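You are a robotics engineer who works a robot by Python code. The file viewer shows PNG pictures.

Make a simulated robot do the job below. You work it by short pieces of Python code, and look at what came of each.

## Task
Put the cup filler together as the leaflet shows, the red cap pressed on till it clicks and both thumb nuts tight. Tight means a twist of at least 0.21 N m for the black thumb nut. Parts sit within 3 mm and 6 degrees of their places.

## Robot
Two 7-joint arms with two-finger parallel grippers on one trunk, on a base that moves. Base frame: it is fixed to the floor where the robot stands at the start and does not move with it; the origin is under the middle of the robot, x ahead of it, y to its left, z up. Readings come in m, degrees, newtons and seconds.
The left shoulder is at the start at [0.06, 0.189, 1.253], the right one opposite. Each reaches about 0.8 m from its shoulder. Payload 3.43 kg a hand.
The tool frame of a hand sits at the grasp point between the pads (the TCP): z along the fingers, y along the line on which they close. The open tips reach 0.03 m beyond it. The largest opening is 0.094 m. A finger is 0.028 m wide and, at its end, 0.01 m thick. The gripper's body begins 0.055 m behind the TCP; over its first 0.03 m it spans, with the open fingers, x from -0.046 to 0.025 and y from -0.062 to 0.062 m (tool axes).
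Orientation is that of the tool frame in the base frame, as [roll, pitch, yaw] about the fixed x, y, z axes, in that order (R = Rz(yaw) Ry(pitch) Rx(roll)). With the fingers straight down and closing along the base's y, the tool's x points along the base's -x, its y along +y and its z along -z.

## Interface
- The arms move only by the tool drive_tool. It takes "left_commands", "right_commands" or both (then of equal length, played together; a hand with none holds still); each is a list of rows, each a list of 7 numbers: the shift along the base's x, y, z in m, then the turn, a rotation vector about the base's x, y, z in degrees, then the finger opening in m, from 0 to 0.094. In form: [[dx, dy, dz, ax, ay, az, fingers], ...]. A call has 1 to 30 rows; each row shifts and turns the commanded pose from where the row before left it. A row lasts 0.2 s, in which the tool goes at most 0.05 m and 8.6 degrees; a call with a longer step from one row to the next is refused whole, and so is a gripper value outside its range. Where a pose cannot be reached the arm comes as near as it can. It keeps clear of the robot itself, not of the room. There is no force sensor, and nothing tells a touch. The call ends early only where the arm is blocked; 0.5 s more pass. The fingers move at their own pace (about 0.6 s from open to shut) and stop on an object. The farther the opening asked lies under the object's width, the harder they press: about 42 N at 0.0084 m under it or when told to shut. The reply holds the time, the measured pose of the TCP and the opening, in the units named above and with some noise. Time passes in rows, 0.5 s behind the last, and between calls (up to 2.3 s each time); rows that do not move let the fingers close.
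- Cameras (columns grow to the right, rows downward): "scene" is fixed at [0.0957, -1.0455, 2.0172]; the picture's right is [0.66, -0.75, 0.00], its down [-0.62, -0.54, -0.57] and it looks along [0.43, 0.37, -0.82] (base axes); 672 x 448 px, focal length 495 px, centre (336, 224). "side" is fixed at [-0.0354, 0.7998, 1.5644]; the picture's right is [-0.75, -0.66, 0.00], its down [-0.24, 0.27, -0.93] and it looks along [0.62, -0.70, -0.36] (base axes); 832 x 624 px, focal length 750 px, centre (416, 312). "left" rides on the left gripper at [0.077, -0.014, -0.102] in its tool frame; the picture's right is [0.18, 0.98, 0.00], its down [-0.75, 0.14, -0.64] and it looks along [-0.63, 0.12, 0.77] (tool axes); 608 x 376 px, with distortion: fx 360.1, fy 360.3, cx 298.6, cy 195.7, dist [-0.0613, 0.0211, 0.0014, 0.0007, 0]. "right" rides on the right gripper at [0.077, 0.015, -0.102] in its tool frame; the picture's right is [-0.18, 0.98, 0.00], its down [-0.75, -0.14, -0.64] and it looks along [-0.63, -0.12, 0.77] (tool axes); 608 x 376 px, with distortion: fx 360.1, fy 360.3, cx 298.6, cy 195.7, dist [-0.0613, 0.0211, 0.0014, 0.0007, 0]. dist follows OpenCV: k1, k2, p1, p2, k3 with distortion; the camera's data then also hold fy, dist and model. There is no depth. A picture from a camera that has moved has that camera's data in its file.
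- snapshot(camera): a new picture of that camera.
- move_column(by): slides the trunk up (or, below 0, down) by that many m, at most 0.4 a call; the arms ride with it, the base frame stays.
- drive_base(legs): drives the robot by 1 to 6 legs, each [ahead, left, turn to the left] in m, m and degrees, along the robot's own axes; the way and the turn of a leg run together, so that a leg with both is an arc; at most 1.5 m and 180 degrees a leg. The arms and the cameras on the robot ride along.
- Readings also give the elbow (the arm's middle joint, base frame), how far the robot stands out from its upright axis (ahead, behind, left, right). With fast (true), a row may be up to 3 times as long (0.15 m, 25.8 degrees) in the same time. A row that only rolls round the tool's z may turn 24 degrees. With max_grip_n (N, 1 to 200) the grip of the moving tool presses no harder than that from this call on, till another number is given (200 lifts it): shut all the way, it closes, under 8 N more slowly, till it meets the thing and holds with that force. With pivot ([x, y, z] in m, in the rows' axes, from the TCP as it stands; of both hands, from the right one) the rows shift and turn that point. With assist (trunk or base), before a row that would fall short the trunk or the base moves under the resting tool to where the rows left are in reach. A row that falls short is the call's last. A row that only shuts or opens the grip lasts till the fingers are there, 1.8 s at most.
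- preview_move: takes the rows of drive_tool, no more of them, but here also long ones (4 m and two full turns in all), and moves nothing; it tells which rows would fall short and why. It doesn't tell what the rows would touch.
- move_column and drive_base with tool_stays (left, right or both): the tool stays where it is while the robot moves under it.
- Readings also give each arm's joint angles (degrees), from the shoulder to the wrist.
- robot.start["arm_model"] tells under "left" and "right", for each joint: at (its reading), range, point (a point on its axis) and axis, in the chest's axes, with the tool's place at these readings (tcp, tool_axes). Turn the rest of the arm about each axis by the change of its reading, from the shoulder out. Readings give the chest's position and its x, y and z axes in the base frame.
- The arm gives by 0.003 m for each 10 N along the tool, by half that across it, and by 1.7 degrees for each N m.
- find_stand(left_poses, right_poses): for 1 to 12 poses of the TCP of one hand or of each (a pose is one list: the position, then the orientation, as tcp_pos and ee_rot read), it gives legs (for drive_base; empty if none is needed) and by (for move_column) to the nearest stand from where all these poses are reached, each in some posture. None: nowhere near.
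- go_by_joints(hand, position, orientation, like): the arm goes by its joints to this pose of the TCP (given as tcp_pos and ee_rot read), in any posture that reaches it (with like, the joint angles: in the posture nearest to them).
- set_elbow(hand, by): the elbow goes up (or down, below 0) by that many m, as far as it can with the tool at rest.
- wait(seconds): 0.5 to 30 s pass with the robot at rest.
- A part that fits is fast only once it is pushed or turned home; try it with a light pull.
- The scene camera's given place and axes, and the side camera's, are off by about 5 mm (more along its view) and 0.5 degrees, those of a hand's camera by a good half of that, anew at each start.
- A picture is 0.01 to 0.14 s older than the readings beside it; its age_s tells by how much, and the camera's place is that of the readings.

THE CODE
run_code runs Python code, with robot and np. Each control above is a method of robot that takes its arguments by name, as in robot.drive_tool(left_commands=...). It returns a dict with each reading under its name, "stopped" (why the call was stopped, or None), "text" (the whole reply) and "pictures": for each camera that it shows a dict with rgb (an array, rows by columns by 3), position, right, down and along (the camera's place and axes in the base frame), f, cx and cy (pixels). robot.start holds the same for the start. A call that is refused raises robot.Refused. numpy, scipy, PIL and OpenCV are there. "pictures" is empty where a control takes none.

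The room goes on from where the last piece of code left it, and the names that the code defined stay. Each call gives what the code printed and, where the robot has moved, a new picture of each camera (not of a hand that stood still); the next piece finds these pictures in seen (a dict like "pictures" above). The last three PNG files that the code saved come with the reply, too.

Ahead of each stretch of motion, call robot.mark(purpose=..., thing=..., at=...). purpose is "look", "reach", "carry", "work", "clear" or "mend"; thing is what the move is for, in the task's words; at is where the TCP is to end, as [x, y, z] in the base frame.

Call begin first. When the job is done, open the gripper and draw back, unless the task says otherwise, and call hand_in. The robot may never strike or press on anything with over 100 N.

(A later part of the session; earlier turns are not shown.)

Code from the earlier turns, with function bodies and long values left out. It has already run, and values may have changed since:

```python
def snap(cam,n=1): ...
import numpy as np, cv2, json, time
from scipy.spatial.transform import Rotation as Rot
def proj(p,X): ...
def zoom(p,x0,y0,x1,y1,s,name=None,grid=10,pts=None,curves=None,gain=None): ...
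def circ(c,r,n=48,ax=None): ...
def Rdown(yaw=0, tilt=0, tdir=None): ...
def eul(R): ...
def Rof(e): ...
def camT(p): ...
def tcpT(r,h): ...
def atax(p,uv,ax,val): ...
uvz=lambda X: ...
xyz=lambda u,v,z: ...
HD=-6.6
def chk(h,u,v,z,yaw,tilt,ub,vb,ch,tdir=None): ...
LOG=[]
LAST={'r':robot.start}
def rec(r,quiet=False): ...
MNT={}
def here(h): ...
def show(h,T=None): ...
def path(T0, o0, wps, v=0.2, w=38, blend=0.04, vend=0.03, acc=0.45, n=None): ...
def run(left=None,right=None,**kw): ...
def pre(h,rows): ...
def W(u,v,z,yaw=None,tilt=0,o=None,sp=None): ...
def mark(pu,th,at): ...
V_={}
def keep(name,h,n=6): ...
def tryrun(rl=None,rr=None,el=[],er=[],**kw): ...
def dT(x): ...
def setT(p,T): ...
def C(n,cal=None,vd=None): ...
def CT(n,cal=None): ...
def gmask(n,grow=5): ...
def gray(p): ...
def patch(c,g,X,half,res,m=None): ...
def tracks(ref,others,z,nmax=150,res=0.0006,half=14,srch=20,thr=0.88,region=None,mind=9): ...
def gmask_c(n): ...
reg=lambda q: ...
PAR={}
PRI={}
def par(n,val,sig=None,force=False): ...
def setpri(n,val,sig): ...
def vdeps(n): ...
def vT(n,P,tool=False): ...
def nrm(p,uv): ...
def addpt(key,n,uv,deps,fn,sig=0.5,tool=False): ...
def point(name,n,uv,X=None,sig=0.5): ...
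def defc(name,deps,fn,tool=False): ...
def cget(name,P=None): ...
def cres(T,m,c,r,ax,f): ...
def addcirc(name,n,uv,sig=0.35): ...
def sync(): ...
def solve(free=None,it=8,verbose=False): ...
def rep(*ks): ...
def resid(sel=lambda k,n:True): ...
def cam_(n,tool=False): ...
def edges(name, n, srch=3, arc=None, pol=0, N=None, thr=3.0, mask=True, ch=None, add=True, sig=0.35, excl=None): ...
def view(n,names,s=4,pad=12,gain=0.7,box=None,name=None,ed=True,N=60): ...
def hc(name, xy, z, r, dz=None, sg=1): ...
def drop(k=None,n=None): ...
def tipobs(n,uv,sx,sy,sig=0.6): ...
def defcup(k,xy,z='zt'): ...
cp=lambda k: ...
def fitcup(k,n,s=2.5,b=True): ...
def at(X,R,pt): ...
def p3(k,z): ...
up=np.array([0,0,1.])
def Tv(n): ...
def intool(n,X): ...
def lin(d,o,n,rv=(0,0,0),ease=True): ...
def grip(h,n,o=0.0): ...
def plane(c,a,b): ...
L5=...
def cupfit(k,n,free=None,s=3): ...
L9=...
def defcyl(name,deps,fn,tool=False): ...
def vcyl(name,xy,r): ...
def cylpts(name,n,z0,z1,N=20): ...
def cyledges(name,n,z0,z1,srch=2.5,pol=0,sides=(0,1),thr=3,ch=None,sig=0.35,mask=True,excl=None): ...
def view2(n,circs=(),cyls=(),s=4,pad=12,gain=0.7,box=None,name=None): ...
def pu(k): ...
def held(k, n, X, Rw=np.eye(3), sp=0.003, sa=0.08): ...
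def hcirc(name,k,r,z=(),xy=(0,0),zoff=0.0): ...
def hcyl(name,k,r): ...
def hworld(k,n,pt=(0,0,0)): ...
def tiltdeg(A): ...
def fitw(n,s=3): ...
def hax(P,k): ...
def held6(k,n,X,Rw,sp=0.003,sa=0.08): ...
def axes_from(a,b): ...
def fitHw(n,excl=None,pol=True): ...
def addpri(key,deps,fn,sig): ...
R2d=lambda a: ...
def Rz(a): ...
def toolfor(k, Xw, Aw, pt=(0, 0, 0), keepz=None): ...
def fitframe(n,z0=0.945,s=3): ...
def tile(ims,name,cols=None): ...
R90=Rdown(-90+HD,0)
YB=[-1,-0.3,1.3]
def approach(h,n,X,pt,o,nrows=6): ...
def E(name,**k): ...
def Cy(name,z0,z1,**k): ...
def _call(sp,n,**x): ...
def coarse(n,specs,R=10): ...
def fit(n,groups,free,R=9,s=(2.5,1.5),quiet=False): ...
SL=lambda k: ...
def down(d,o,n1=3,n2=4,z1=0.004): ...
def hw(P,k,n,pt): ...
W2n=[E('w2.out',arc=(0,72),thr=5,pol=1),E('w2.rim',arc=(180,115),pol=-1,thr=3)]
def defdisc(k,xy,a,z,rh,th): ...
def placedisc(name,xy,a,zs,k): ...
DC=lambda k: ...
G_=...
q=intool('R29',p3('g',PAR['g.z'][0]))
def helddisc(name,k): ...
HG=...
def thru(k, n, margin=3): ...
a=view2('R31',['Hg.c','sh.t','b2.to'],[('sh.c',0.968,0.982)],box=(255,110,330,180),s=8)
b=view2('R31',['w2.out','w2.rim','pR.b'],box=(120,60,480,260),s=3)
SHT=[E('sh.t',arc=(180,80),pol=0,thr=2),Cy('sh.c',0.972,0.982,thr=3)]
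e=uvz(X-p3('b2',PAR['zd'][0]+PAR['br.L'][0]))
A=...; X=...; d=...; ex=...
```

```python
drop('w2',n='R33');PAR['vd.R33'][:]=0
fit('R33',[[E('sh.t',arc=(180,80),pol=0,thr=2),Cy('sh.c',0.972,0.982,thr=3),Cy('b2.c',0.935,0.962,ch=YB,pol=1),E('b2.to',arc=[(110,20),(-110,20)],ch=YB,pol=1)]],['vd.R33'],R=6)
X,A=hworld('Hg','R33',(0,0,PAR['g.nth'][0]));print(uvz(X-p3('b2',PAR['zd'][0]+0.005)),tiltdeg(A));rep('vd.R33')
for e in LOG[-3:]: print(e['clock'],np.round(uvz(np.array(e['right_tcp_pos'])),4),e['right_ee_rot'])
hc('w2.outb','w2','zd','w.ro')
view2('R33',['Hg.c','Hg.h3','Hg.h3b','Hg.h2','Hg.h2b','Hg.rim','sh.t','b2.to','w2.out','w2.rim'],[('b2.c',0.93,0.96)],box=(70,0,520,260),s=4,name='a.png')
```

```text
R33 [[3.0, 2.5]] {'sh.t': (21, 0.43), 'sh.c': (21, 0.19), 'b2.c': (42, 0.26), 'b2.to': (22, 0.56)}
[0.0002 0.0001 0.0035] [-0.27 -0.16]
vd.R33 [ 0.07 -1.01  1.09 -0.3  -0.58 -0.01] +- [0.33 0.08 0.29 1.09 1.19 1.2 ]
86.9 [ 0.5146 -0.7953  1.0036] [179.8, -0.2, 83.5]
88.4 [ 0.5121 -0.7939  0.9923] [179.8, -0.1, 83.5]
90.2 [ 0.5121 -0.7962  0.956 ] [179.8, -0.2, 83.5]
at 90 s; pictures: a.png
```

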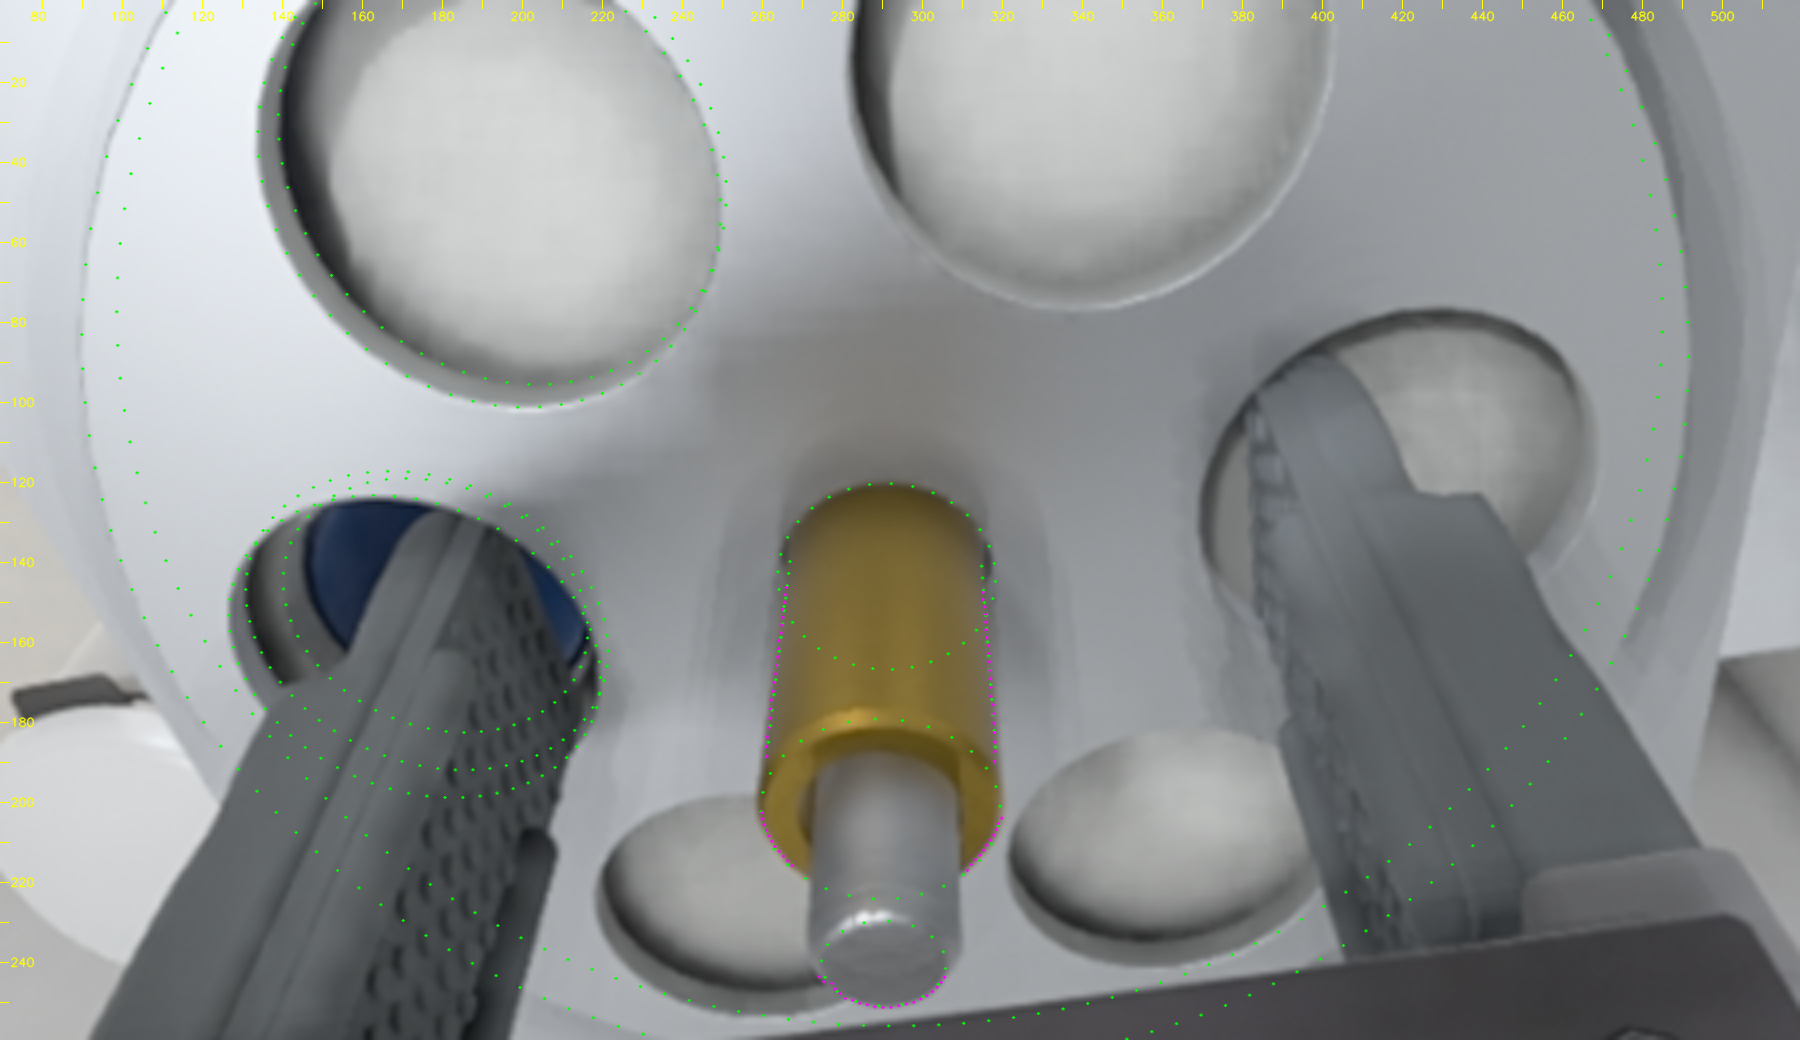

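```python
def fuse(Tc,h):
    Tr=tcpT(LAST['r'],h);T=Tc.copy()
    if np.linalg.norm(Tr[:3,3]-Tc[:3,3])<0.005:
        T[:3,3]=(Tr[:3,3]+Tc[:3,3])/2;T[:3,:3]=Tc[:3,:3]@Rot.from_rotvec(Rot.from_matrix(Tc[:3,:3].T@Tr[:3,:3]).as_rotvec()*0.4).as_matrix()
        DIFF.append((h,(Tr[:3,3]-Tc[:3,3])@Tc[:3,:3],Rot.from_matrix(Tc[:3,:3].T@Tr[:3,:3]).as_rotvec()))
    return T
DIFF=[]
def here(h):
    p=robot.snapshot(camera=h)['pictures'][h];T=fuse(camT(p)@np.linalg.inv(MNT[h]),h);DIFF.pop() if DIFF else None;return T
def keep(name,h,n=6):
    p=snap(h,n);p.pop('r');p['h']=h;p['T']=fuse(camT(p)@np.linalg.inv(MNT[h]),h) if h in MNT else None
    p['open']=LAST['r'].get(h+'_opening');p['name']=name;V_[name]=p
    if h in MNT: par('vd.'+name,np.zeros(6),[6e-4]*3+[1.1e-3]*3,force=True)
    return p
run(right=lin(up*-0.002,0,1)+[[0]*7]+[[0,0,0,0,0,0,0.088]]*3);R34=keep('R34','right')
par('sp',PAR['p.spacer'][:2],0.01);par('sp.h',0.032,0.005);par('sp.ro',0.017,0.003);par('sp.ri',0.011,0.002)
hc('sp.to','sp',['zt','sp.h'],'sp.ro');hc('sp.ti','sp',['zt','sp.h'],'sp.ri');hc('sp.b','sp','zt','sp.ro');vcyl('sp.c','sp','sp.ro')
for s in(2,1.2):
    for n in('R0','R7','D0','S0'):
        edges('sp.ti',n,s,pol=1,sig=0.6,thr=2);cyledges('sp.c',n,0.805,0.828,s,pol=1,sig=0.6);edges('sp.to',n,s,arc=(180,70),pol=1,sig=0.6)
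    solve(it=3)
rep('sp.h','sp.ro','sp.ri');print(pu('sp'),resid(lambda k,n:k[:3]=='sp.'))
```

```text
sp.h [31.35] +- [0.5]
sp.ro [17.24] +- [0.25]
sp.ri [10.62] +- [0.28]
[ 0.5431 -0.5647] {('sp.ti', 'R0'): (12, 0.2), ('sp.c', 'R0'): (10, 0.12), ('sp.to', 'R0'): (11, 0.12), ('sp.ti', 'R7'): (12, 0.45), ('sp.c', 'R7'): (12, 0.13), ('sp.to', 'R7'): (11, 0.27), ('sp.ti', 'D0'): (13, 0.32), ('sp.c', 'D0'): (10, 0.28), ('sp.to', 'D0'): (9, 0.37), ('sp.ti', 'S0'): (16, 0.14), ('sp.c', 'S0'): (10, 0.14), ('sp.to', 'S0'): (7, 0.07)}
at 91 s; pictures: scene, right, side
```

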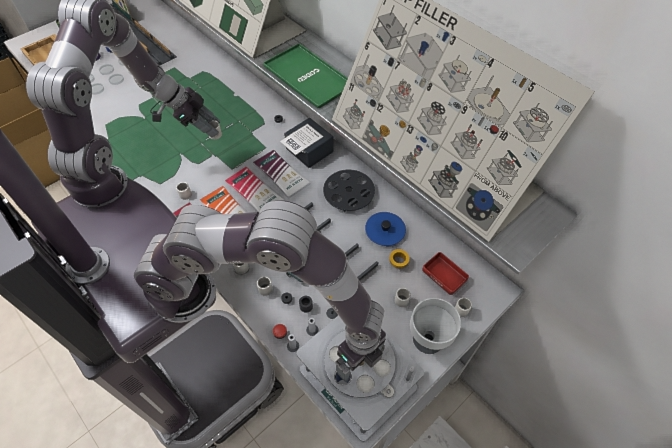

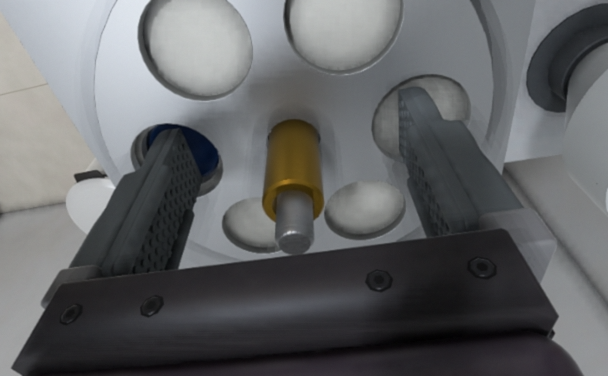

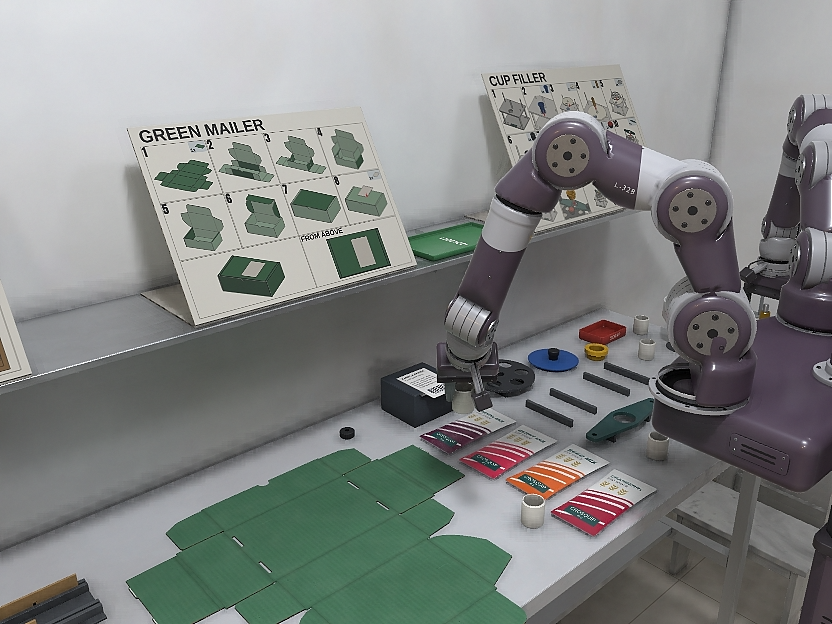

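```python
par('g2',PAR['sh'],0.003);par('g2.a',PAR['fa'],0.05);par('g.th',0.005,0.0002);placedisc('g2','g2','g2.a',['zd','w.th','g.th'],'g')
G2=lambda ex=None,hs=range(6):[E('g2.h%d'%i,arc=(0,75),thr=3,excl=ex) for i in hs]+[E('g2.rim',arc=(180,110),thr=3,excl=ex,sig=0.6)]
BU=[E('sh.t',arc=(180,80),pol=0,thr=2),Cy('sh.c',0.972,0.982,thr=3),Cy('b2.c',0.935,0.962,ch=YB,pol=1)]
fit('R34',[G2(lambda a:255<a[0]<325 and a[1]>120),BU],None,R=6);print(pu('g2'),np.degrees(PAR['g2.a']-PAR['fa']))
T=here('right');g=p3('sp',PAR['zt'][0]+PAR['sp.h'][0]-0.014+0.03)
mark('reach','black spacer',g)
rr=path(T,0.088,[(T[:3,3]+up*0.085,None,0.088,0.12),(xyz(0.525,-0.62,1.045),R90,0.056),(g+up*0.10,R90,0.056),(g+up*0.03,R90,0.056,0.1)],v=0.2,blend=[0.03,0.05,0.04])
if tryrun(None,rr):
    R35=keep('R35','right')
    SP=[E('sp.ti',pol=1,thr=1.5),E('sp.to',arc=(180,70),pol=1),Cy('sp.c',0.806,0.828,pol=1),E('sp.b',arc=(0,60),pol=1)]
    fit('R35',SP,None,R=9);rep('sp.h','sp.ro','sp.ri');print(intool('R35',p3('sp',PAR['zt'][0]+PAR['sp.h'][0])))
    view2('R35',['sp.to','sp.ti','sp.b','sl1.to','sl2.to','sl1.ti','sl2.ti','sl1.b'],box=(0,30,420,260),s=3,name='a.png',gain=0.5)
```

```text
R34 [[0.5, 1.0], [1.5, 0.5]] {'g2.h0': (57, 0.17), 'g2.h1': (11, 0.42), 'g2.h2': (32, 0.5), 'g2.h3': (51, 0.39), 'g2.h4': (21, 0.18), 'g2.h5': (39, 0.44), 'g2.rim': (37, 0.34), 'sh.t': (10, 0.12), 'sh.c': (21, 0.28), 'b2.c': (42, 0.22)}
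[ 0.5119 -0.7955] [0.094]
right uvz [ 0.5425 -0.5653  0.8788] rot [ -0.19   0.06 -89.97] open 0.0563 q [18.0, 26.2, 47.5, 108.0, -0.7, -1.5, 71.8] chest [0.2059, -0.3169, 1.2013]
R35 [[-0.5, 1.0]] {'sp.ti': (71, 0.58), 'sp.to': (45, 0.21), 'sp.c': (16, 0.78), 'sp.b': (33, 0.2)}
sp.h [32.21] +- [0.34]
sp.ro [17.49] +- [0.1]
sp.ri [11.4] +- [0.08]
[0.0004 0.0009 0.0455]
at 96 s; pictures: scene, right, side, a.png
```

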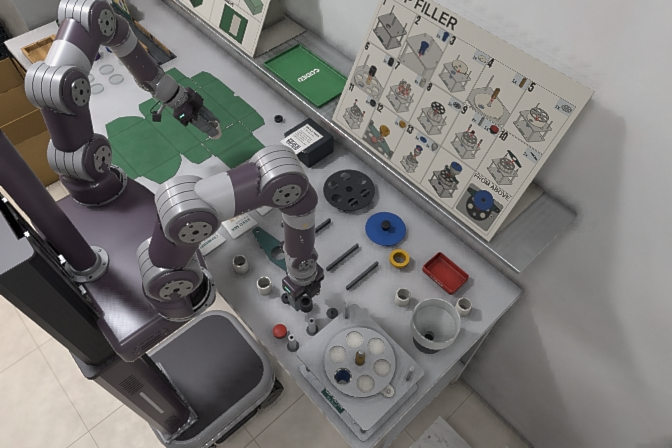

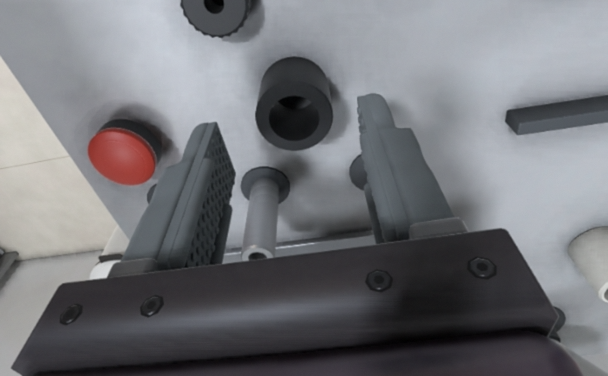

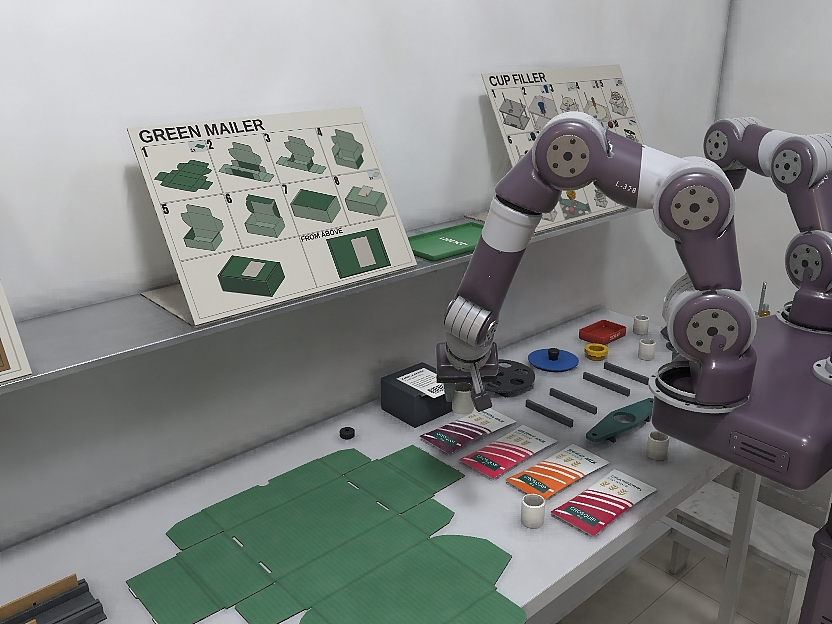

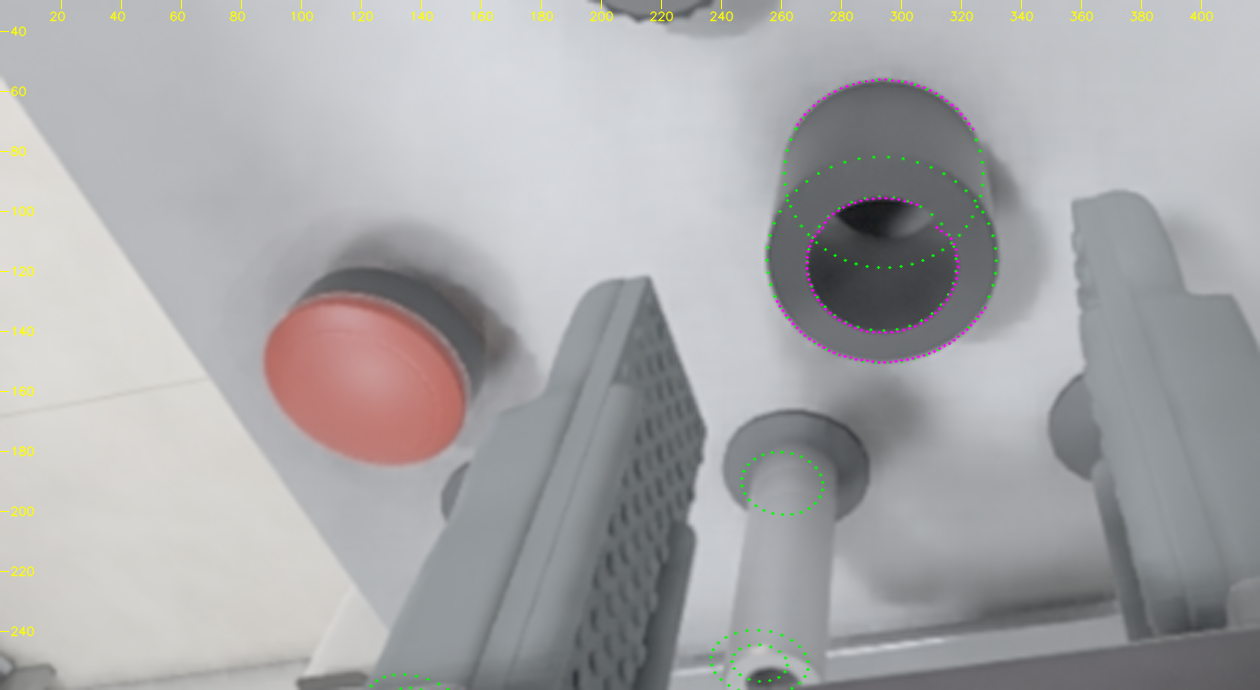

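```python
run(right=approach('right','R35',p3('sp',PAR['zt'][0]+PAR['sp.h'][0]),[0,0,0.015],0.056,5));show('right')
R36=keep('R36','right');fit('R36',SP,None,R=9);q=intool('R36',p3('sp',PAR['zt'][0]+PAR['sp.h'][0]));print(q);rep('sp.h')
if abs(q[0])<0.003 and abs(q[1])<0.002:
    grip('right',25);R37=keep('R37','right')
    held('Hs','R36',p3('sp',PAR['zt'][0]+PAR['sp.h'][0]),sp=0.0015,sa=0.02);PRI['Hs'][1][2]=0.0004
    hcirc('Hs.ti','Hs','sp.ri');hcirc('Hs.to','Hs','sp.ro');hcirc('Hs.b','Hs','sp.ro','-sp.h');hcyl('Hs.c','Hs','sp.ro')
    HS=[E('Hs.ti',pol=1,thr=1.0,mask=False),E('Hs.to',arc=(180,45),pol=1,mask=False),E('Hs.b',arc=(0,60),pol=1,mask=False)]
    fit('R37',HS,['Hs'],R=5);rep('Hs')
    ZD=PAR['zd'][0];T=here('right')
    pf,Rf=toolfor('Hs',p3('b2',ZD+0.05+0.005),Rz(0),(0,0,-PAR['sp.h'][0]));Rf=R90
    mark('carry','black spacer onto the bush',pf-up*0.045)
    rr=path(T,0,[(T[:3,3]+up*0.06,None,0,0.12),(xyz(0.52,-0.60,1.055),Rf,0),(np.r_[pf[:2],1.06],Rf,0,0.15),(pf,Rf,0,0.05)],v=0.2,blend=[0.02,0.04,0.012],vend=0.02)
    if tryrun(None,rr):
        R38=keep('R38','right')
        hc('b2.b','b2',['zd','w.th','g.th'],'br.ro')
        exh=lambda a:250<a[0]<335 and a[1]>75
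        fit('R38',[G2(exh)+[E('g2.c',arc=(0,70),thr=3)],HS],None,R=6);rep('Hs','vd.R38')
        X,A=hworld('Hs','R38',(0,0,-PAR['sp.h'][0]));print(uvz(X-p3('b2',PAR['zd'][0]+PAR['br.L'][0])),tiltdeg(A))
        view2('R38',['Hs.ti','Hs.to','Hs.b','g2.c','sh.t','b2.to']+DC('g2'),[('b2.c',0.93,0.96)],box=(130,0,460,220),s=4,name='a.png',gain=0.6)
```

```text
right uvz [ 0.5433 -0.5636  0.8457] rot [ -0.18   0.03 -89.94] open 0.0563 q [17.7, 34.7, 46.5, 104.7, 0.0, -5.8, 71.3] chest [0.2072, -0.3185, 1.2038]
R36 [[0.0, -2.0]] {'sp.ti': (89, 0.37), 'sp.to': (53, 0.24), 'sp.c': (24, 0.74), 'sp.b': (38, 0.27)}
[-0.0004 -0.0001  0.0136]
sp.h [32.76] +- [0.25]
grip right 0.0348
R37 [[0.0, -0.5]] {'Hs.ti': (86, 0.41), 'Hs.to': (35, 0.2), 'Hs.b': (38, 0.26)}
Hs [-0.39 -0.08 13.77  7.46 -5.36] +- [0.16 0.09 0.2  4.18 4.75]
right uvz [ 0.5119 -0.7949  1.0191] rot [  0.07  -0.11 -89.86] open 0.0348 q [54.8, 23.9, 22.6, 100.5, 0.2, 32.8, 34.0] chest [0.2062, -0.3179, 1.2044]
R38 [[0.0, -1.0], [0.0, 0.0]] {'g2.h0': (45, 0.2), 'g2.h2': (8, 0.19), 'g2.h3': (43, 0.42), 'g2.h5': (6, 0.74), 'g2.rim': (51, 0.21), 'g2.c': (23, 0.2), 'Hs.ti': (85, 0.42), 'Hs.to': (35, 0.14), 'Hs.b': (39, 0.24)}
Hs [-0.5  -0.07 13.71 12.37 -6.2 ] +- [0.29 0.12 0.32 3.9  3.47]
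vd.R38 [-0.35 -0.05  0.11 -0.12  0.19  0.12] +- [0.27 0.22 0.3  1.03 1.07 0.91]
[ 0.0002 -0.0008  0.0047] [-0.52 -0.64]
at 103 s; pictures: scene, right, side, a.png
```

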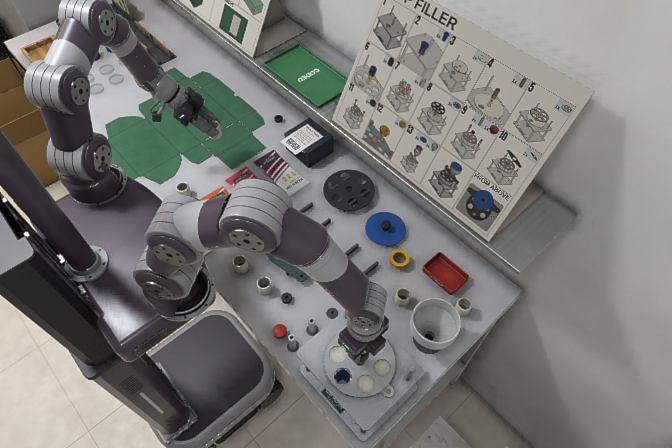

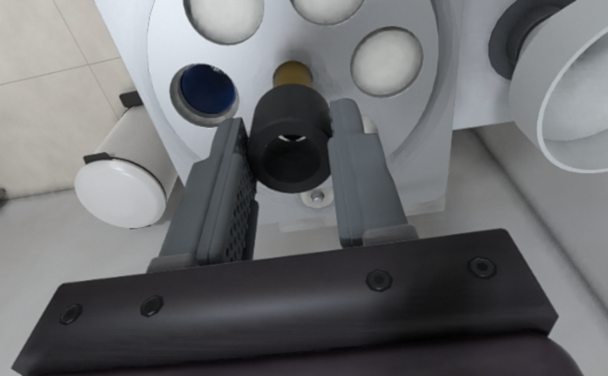

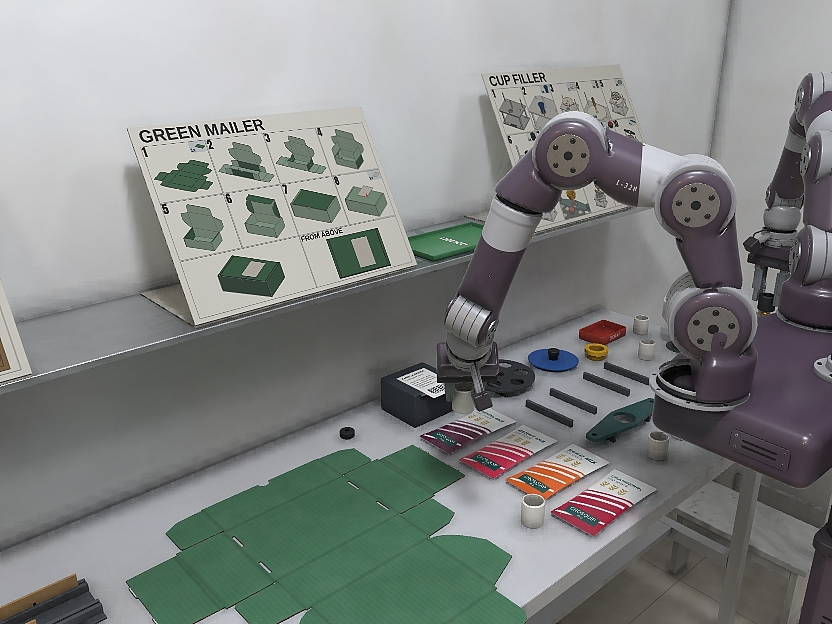

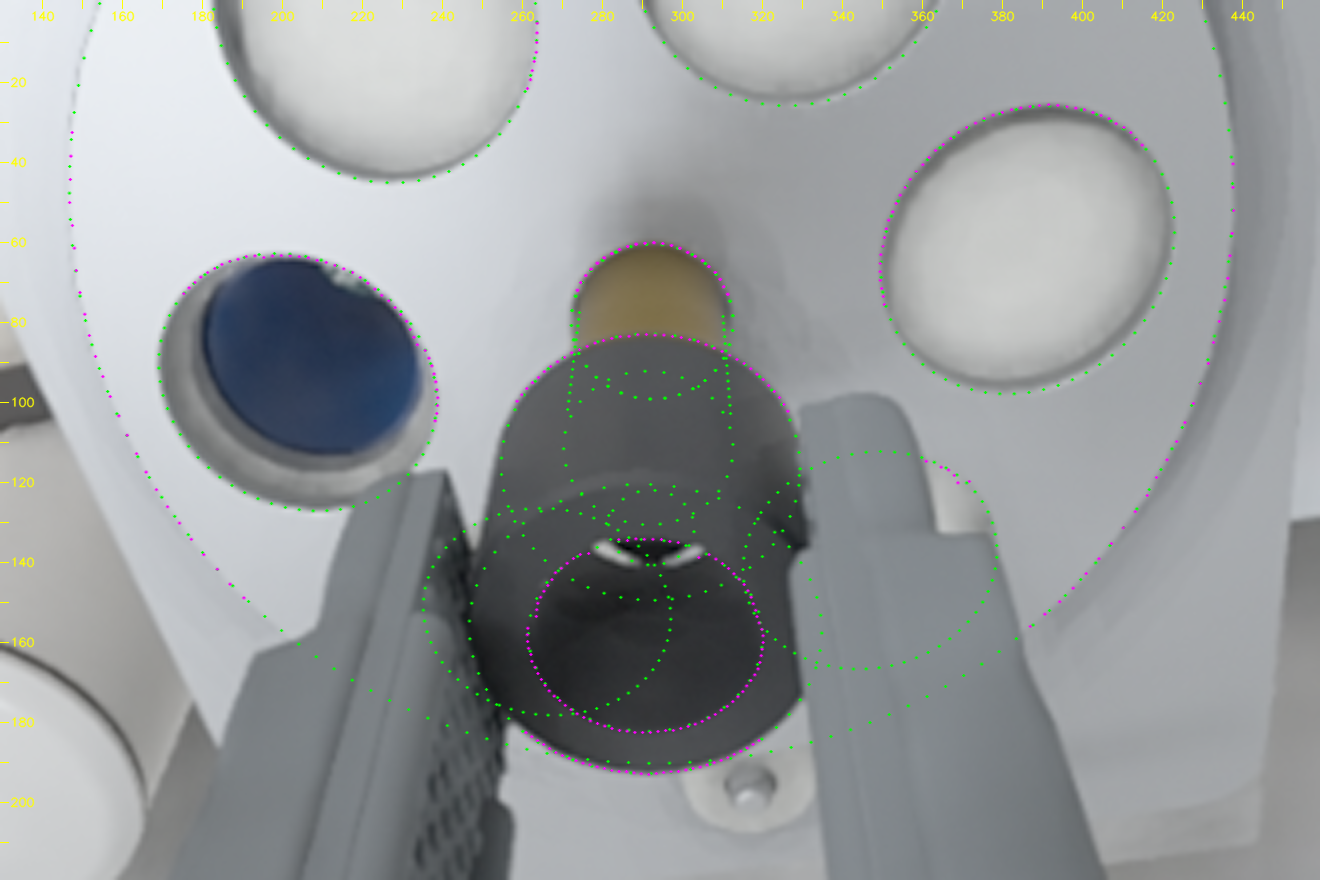

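```python
d=p3('b2',PAR['zd'][0]+PAR['br.L'][0]-0.006)-X
run(right=down(d,0,2,3,0.002));show('right');R39=keep('R39','right')
fit('R39',[G2(exh)],['vd.R39'],R=6,quiet=True)
X,A=hworld('Hs','R39',(0,0,-PAR['sp.h'][0]));e=uvz(X-p3('b2',PAR['zd'][0]+PAR['br.L'][0]));print(e)
if e[2]<-0.004:
    d=p3('b2',PAR['zd'][0]+0.0105)-X
    run(right=lin(d*[0.5,0.5,1],0,6));show('right');R40=keep('R40','right')
    fit('R40',[G2(exh)],['vd.R40'],R=6,quiet=True)
    X,A=hworld('Hs','R40',(0,0,-PAR['sp.h'][0]));e=uvz(X-p3('b2',PAR['zd'][0]+0.01));print(e)
    if e[2]<0.003:
        mark('clear','black spacer',here('right')[:3,3]+up*0.06)
        run(right=[[0,0,0,0,0,0,0.056]]*2);R41=keep('R41','right')
```

```text
right uvz [ 0.5121 -0.7942  1.0093] rot [  0.12  -0.11 -89.9 ] open 0.0348 q [54.8, 24.9, 23.4, 100.5, 0.2, 31.1, 34.0] chest [0.2062, -0.3178, 1.2044]
[-0.0002  0.0002 -0.0059]
right uvz [ 0.5123 -0.7947  0.9755] rot [  0.14  -0.18 -89.85] open 0.0348 q [54.7, 28.8, 25.5, 98.9, 0.2, 26.6, 34.1] chest [0.2062, -0.3178, 1.2044]
[0.0004 0.0001 0.0007]
at 107 s; pictures: scene, right, side
```

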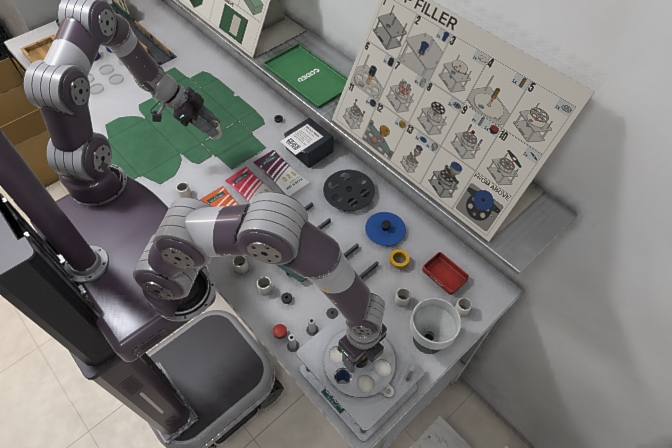

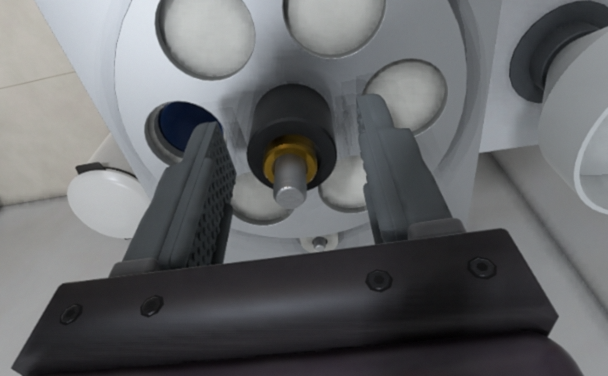

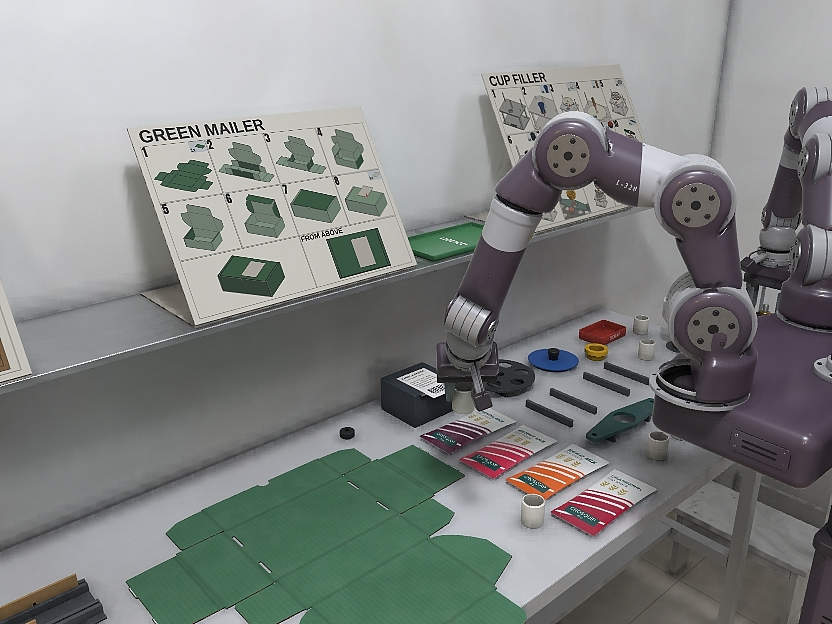

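```python
def hole(i,z,k='g2'): return np.r_[PAR[k]+R2d(PAR[k+'.a'][0]+i*np.pi/3)@[PAR['pcr'][0],0],z]
L10=keep('L10','left')
held('HF','L7',p3('cupF2',PAR['zt'][0]+PAR['cup.h'][0]),sp=0.002,sa=0.03)
def heldcup(k): hcirc(k+'.ti',k,'cup.ri');hcirc(k+'.to',k,'cup.ro');hcirc(k+'.b',k,'cup.ro','-cup.h');hcyl(k+'.c',k,'cup.ro')
heldcup('HF')
HFs=[E('HF.ti',thr=1.5,mask=False,arc=(0,60),pol=1),E('HF.to',arc=(180,50),pol=-1,mask=False,thr=1.5),E('HF.b',arc=(0,70),pol=-1,mask=False),Cy('HF.c',-0.038,-0.027,pol=-1,mask=False)]
fit('L9',HFs,['HF'],R=6);rep('HF');fit('L10',HFs,['HF'],R=3);rep('HF')
view2('L10',['HF.ti','HF.to','HF.b'],[('HF.c',-0.04,0)],box=(240,40,380,200),s=4,name='a.png')
Tr=here('right');Tl=here('left');ZD=PAR['zd'][0]
rr=path(Tr,0.056,[(Tr[:3,3]+up*0.075,None,0.056,0.12),(xyz(0.33,-0.84,1.06),R90,0.056)],v=0.2,blend=0.03)
for yaw in(-85,-100):
    Rl=Rdown(yaw+HD,35);A=Rl@hax(PAR,'HF');pf=hole(2,ZD+0.01+0.012)-Rl@(PAR['HF'][:3]+hax(PAR,'HF')@[0,0,-0.04])
    rl=path(Tl,0,[W(0.68,-0.33,1.06,-65,35),(pf+xyz(0.02,0.06,0.05),Rl,0),(pf,Rl,0,0.08)],v=0.22,blend=[0.12,0.03])
    n=len(rl)+6;z=lambda o:[0,0,0,0,0,0,o]
    t=robot.preview_move(left_commands=[z(0)]*6+rl+[[0,0,-0.017,0,0,0,0]],right_commands=rr+[z(0.056)]*(n+1-len(rr)))['text'];print(yaw,n,tiltdeg(A),t)
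```

```text
L9 [[-6.0, 6.0]] {'HF.ti': (40, 0.35), 'HF.to': (40, 0.83), 'HF.b': (24, 0.9), 'HF.c': (11, 0.98)}
HF [ -3.    -1.1   10.36 -26.47   3.96] +- [0.12 0.1  0.21 3.14 2.59]
L10 [[0.5, 1.0]] {'HF.ti': (41, 0.44), 'HF.to': (27, 0.74), 'HF.b': (32, 0.88)}
HF [ -3.1   -1.03  10.55 -23.25   4.82] +- [0.09 0.08 0.15 2.49 1.85]
Traceback (most recent call last):
  File "code66", line 16, in <module>
    t=robot.preview_move(left_commands=[z(0)]*6+rl+[[0,0,-0.017,0,0,0,0]],right_commands=rr+[z(0.056)]*(n+1-len(rr)))['text'];print(yaw,n,tiltdeg(A),t)
      ~~~~~~~~~~~~~~~~~~^^^^^^^^^^^^^^^^^^^^^^^^^^^^^^^^^^^^^^^^^^^^^^^^^^^^^^^^^^^^^^^^^^^^^^^^^^^^^^^^^^^^^^^^^^^^^
Refused: the rows must be a list of 1 to 30 entries
at 107 s; pictures: a.png
```

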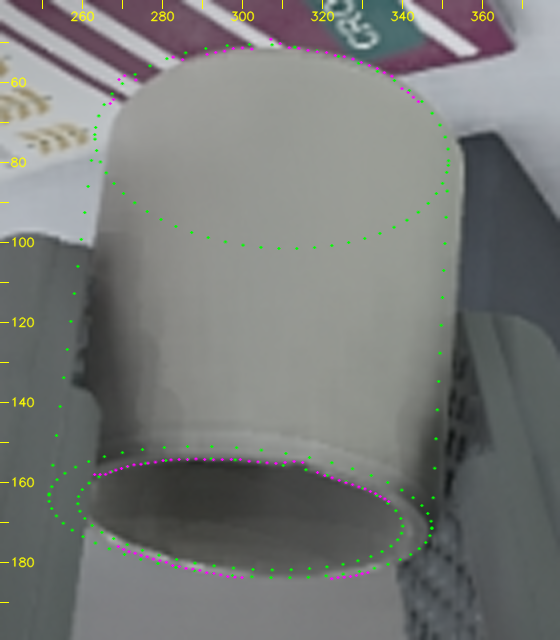

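```python
a=zoom(L9,245,40,370,195,5,None,gain='auto');b=zoom(L10,245,40,370,195,5,None,gain='auto');c=zoom(L5,235,85,335,205,6,None,gain='auto')
tile([a,b,c],'a.png')
```

```text
at 107 s; pictures: a.png
```

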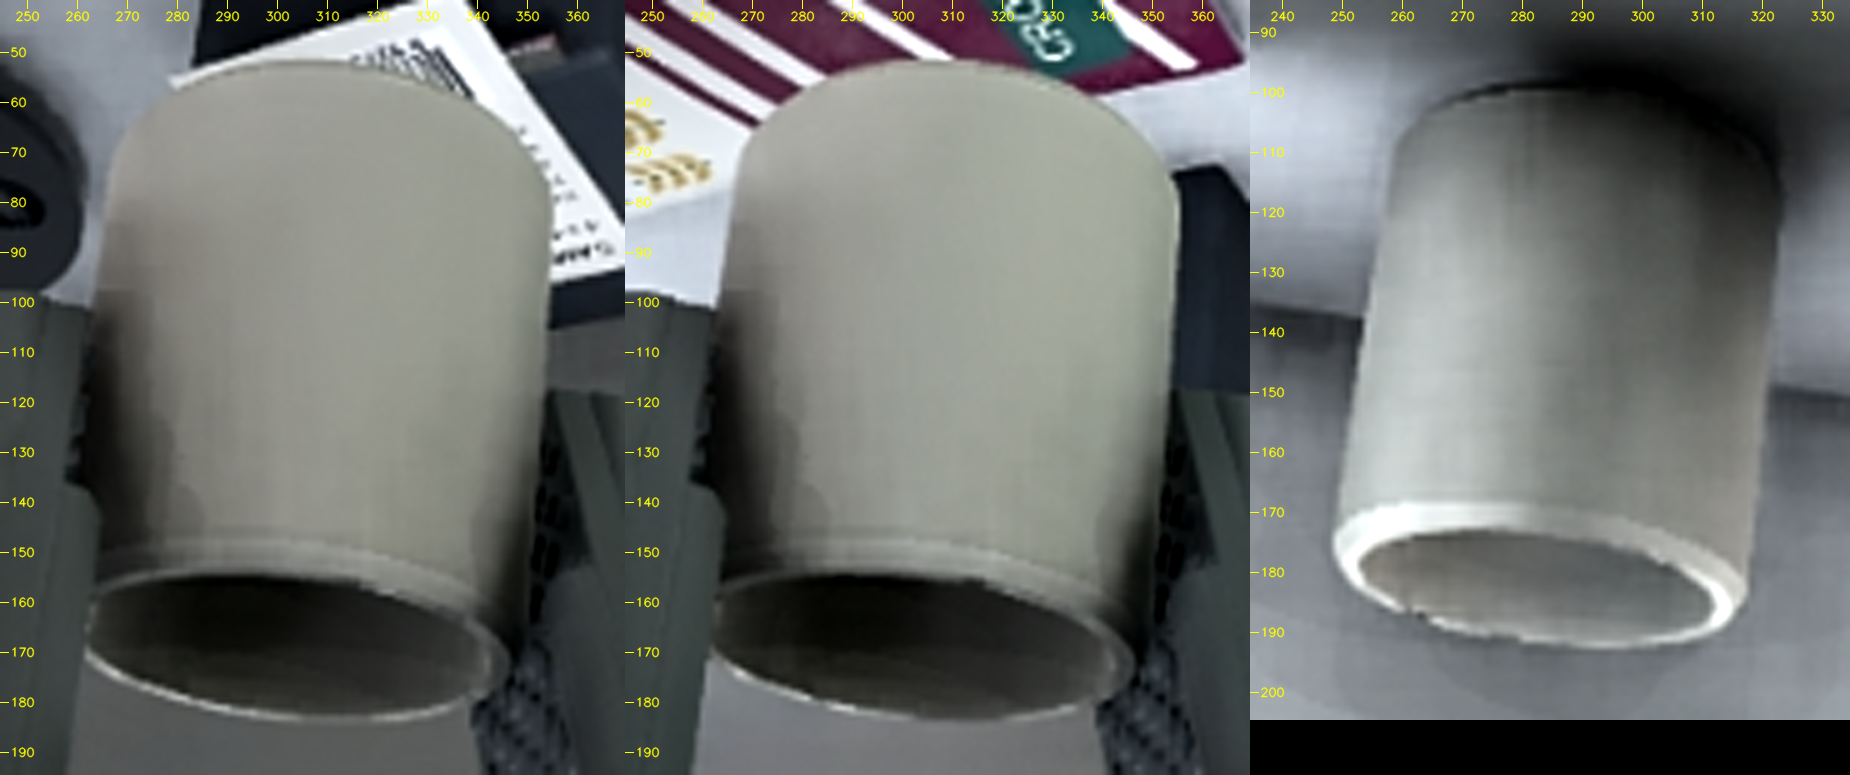

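```python
par('cup.c',0.0012,0.0004);par('cup.nc',-0.0012,0.0004);par('cup.rt',0.0178,0.001)
addpri('cupch',['cup.c','cup.nc','cup.rt','cup.ro'],lambda P:[P['cup.c'][0]+P['cup.nc'][0],P['cup.ro'][0]-P['cup.rt'][0]-P['cup.c'][0]],1e-4)
def defcup(k,xy,z=('zt',)):
    z=list(z);par(k,xy[:2],0.02);hc(k+'.to',k,z+['cup.h','cup.nc'],'cup.ro');hc(k+'.tt',k,z+['cup.h'],'cup.rt');hc(k+'.ti',k,z+['cup.h'],'cup.ri');hc(k+'.b',k,z+['cup.c'],'cup.ro');vcyl(k+'.c',k,'cup.ro')
def heldcup(k): hcirc(k+'.ti',k,'cup.ri');hcirc(k+'.tt',k,'cup.rt');hcirc(k+'.to',k,'cup.ro','cup.nc');hcirc(k+'.b',k,'cup.ro',['-cup.h','cup.c']);hcyl(k+'.c',k,'cup.ro')
for k in['cupA','cupB','cupC','cupD','cupE','cupF','cupF2']: defcup(k,PAR[k])
drop('cupF');drop('cupF2');drop('HF');PRI['cupF2']=(PAR['cupF2'].copy(),np.array([.02,.02]))
CUt=lambda k:[E(k+'.ti',pol=1,arc=(0,80),thr=2),E(k+'.tt',arc=(180,60),pol=-1,thr=2),Cy(k+'.c',0.806,0.836,thr=3),E(k+'.b',arc=(0,60),thr=3)]
for k,n in(('cupF','L3'),('cupF2','L5'),('cupF2','L6')): fit(n,CUt(k),None,R=3,s=(2,1.2))
rep('cup.h','cup.ro','cup.rt','cup.ri','cup.c','cal.left','zt')
fit('L7',CUt('cupF2'),['vd.L7'],R=8)
held('HF','L7',p3('cupF2',PAR['zt'][0]+PAR['cup.h'][0]),sp=0.003,sa=0.1);heldcup('HF');print(PAR['HF'])
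PAR['HF'][:3]=[-0.003,0,0.0105]
HFs=[E('HF.ti',thr=1.5,mask=False,arc=(0,60),pol=1),E('HF.tt',arc=(180,50),pol=-1,mask=False,thr=1.5),E('HF.b',arc=(0,70),mask=False),Cy('HF.c',-0.037,-0.028,mask=False)]
for n in('L9','L10'): fit(n,HFs,['HF'],R=5,s=(3,2,1.2));rep('HF')
print(tiltdeg(hworld('HF','L10')[1]))
tile([view2('L10',['HF.ti','HF.tt','HF.b'],[('HF.c',-0.04,0)],box=(240,40,380,200),s=4),view2('L6',['cupF2.ti','cupF2.tt','cupF2.b'],[('cupF2.c',0.8,0.84)],s=5)],'a.png')
def squeeze(rows,n):
    m=int(np.ceil(len(rows)/n));o=[]
    for i in range(0,len(rows),m):
        g=np.array(rows[i:i+m]);R=Rot.identity()
        for x in g: R=Rot.from_rotvec(np.radians(x[3:6]))*R
        o.append([*map(float,g[:,:3].sum(0)),*map(float,np.degrees(R.as_rotvec())),float(g[-1,6])])
    return o
z=lambda o:[0,0,0,0,0,0,o]
for yaw in(-85,-100):
    Rl=Rdown(yaw+HD,35);pf=hole(2,ZD+0.01+0.012)-Rl@(PAR['HF'][:3]+hax(PAR,'HF')@[0,0,-0.04])
    rl=path(Tl,0,[W(0.68,-0.33,1.06,-65,35),(pf+xyz(0.02,0.06,0.05),Rl,0),(pf,Rl,0,0.08)],v=0.22,blend=[0.12,0.03])
    a=[z(0)]*6+rl+[[0,0,-0.017,0,0,0,0]];b=rr+[z(0.056)]*(len(a)-len(rr))
    print(yaw,len(a),robot.preview_move(left_commands=squeeze(a,30),right_commands=squeeze(b,30))['text'])
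```

```text
L3 [[0.0, 0.5]] {'cupF.ti': (28, 0.39), 'cupF.tt': (31, 0.16), 'cupF.c': (38, 0.68), 'cupF.b': (26, 0.35)}
L5 [[1.5, 1.0]] {'cupF2.ti': (40, 0.22), 'cupF2.tt': (35, 0.37), 'cupF2.c': (45, 0.4), 'cupF2.b': (25, 0.64)}
L6 [[-3.0, 0.0]] {'cupF2.ti': (40, 0.3), 'cupF2.tt': (35, 0.31), 'cupF2.c': (47, 0.32), 'cupF2.b': (23, 0.51)}
cup.h [40.81] +- [0.21]
cup.ro [19.08] +- [0.07]
cup.rt [18.25] +- [0.19]
cup.ri [15.86] +- [0.06]
cup.c [0.9] +- [0.17]
cal.left [-2.41  0.17 -2.19 -3.2   4.43 -1.22] +- [0.16 0.27 0.38 1.02 1.06 0.79]
zt [800.22] +- [0.39]
L7 [[-0.5, 6.5]] {'cupF2.ti': (55, 0.57), 'cupF2.tt': (18, 0.76), 'cupF2.c': (56, 0.46), 'cupF2.b': (44, 0.21)}
[-0.0045 -0.0001  0.0128  0.      0.    ]
L9 [[-1.0, 0.5]] {'HF.ti': (39, 0.16), 'HF.tt': (41, 0.26), 'HF.b': (39, 0.64), 'HF.c': (11, 0.8)}
HF [-2.98 -0.48 10.38 -8.41  4.25] +- [0.11 0.1  0.19 3.03 2.41]
L10 [[1.0, 1.0]] {'HF.ti': (39, 0.18), 'HF.tt': (30, 0.29), 'HF.b': (45, 0.61), 'HF.c': (9, 0.11)}
HF [-2.93 -0.51 10.28 -7.46  4.06] +- [0.08 0.07 0.13 2.08 1.72]
[0.25 0.73]
-85 31 every row is in reach
-100 31 every row is in reach
at 107 s; pictures: scene, side, a.png
```

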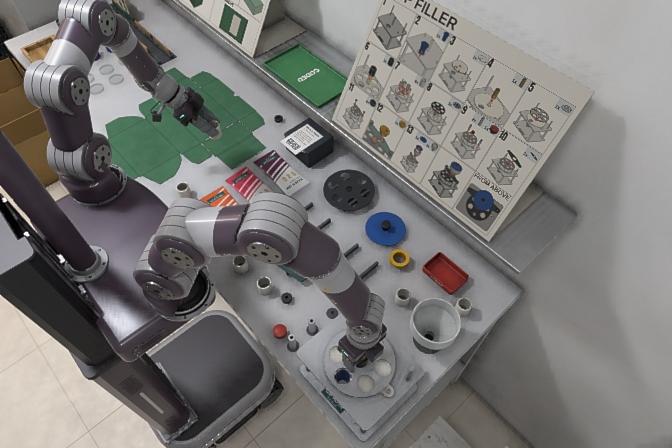

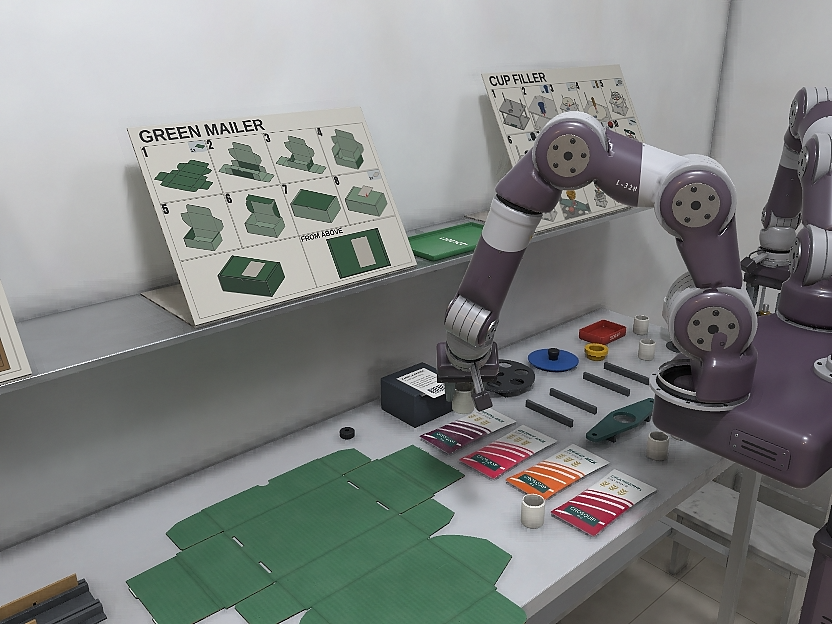

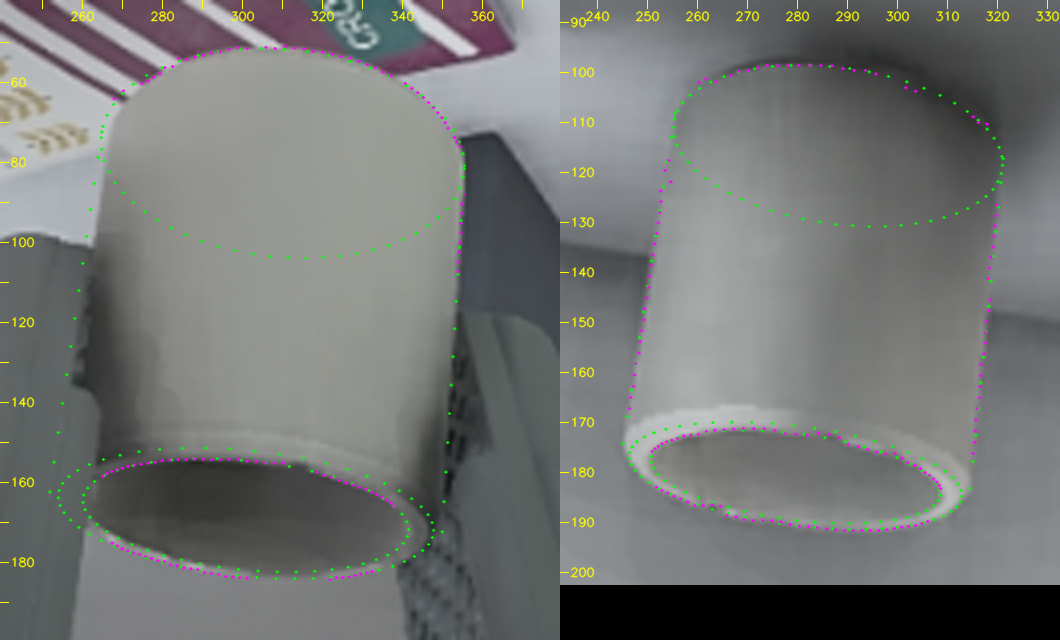

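```python
Rl=Rdown(-88+HD,35);pf=hole(2,ZD+0.01+0.012)-Rl@(PAR['HF'][:3]+hax(PAR,'HF')@[0,0,-0.04])
rl=path(Tl,0,[W(0.68,-0.33,1.07,-65,35),(pf+xyz(0.0,0.06,0.06),Rl,0),(pf,Rl,0,0.08)],v=0.22,blend=[0.12,0.03])
mark('carry','white cup into the grey disc',pf-up*0.016)
a=[z(0)]*5+rl;print(len(a))
run(left=a,right=rr);show('left');show('right')
L11=keep('L11','left');R42=keep('R42','right')
exF=lambda a:255<a[0]<362 and a[1]>45
fit('L11',[G2(exF)+[E('g2.h%d'%i,arc=(180,60),thr=3,excl=exF,sig=0.6) for i in()]],None,R=8);rep('vd.L11','cal.left')
X,A=hworld('HF','L11',(0,0,-PAR['cup.h'][0]));print(uvz(X-hole(2,PAR['zd'][0]+0.01)),tiltdeg(A))
view2('L11',['HF.b','sh.t','pL.b']+DC('g2'),box=(100,0,560,200),s=3,name='a.png')
```

```text
29
left uvz [ 0.4866 -0.7428  0.9866] rot [  0.06 -35.   -88.26] open 0.0361 q [-70.0, 71.5, -5.3, 59.8, 26.9, 22.2, -39.6] chest [0.2042, -0.3207, 1.2046]
right uvz [ 0.3291 -0.8385  1.0605] rot [  0.09  -0.04 -89.92] open 0.0555 q [84.0, 14.4, 23.9, 104.7, 0.2, 36.8, 4.8] chest [0.2042, -0.3207, 1.2046]
L11 [[2.5, -0.5]] {'g2.h0': (38, 0.15), 'g2.h1': (53, 0.13), 'g2.h2': (44, 0.52), 'g2.h3': (25, 0.12), 'g2.rim': (41, 0.58)}
vd.L11 [-0.41 -0.81  0.41 -0.02 -0.21  0.03] +- [0.28 0.23 0.3  0.96 0.98 0.86]
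cal.left [-2.45  0.11 -2.12 -3.2   4.54 -1.3 ] +- [0.15 0.25 0.35 0.9  0.96 0.68]
[-0.0007 -0.0018  0.0104] [0.28 0.  ]
at 114 s; pictures: scene, right, left, side, a.png
```

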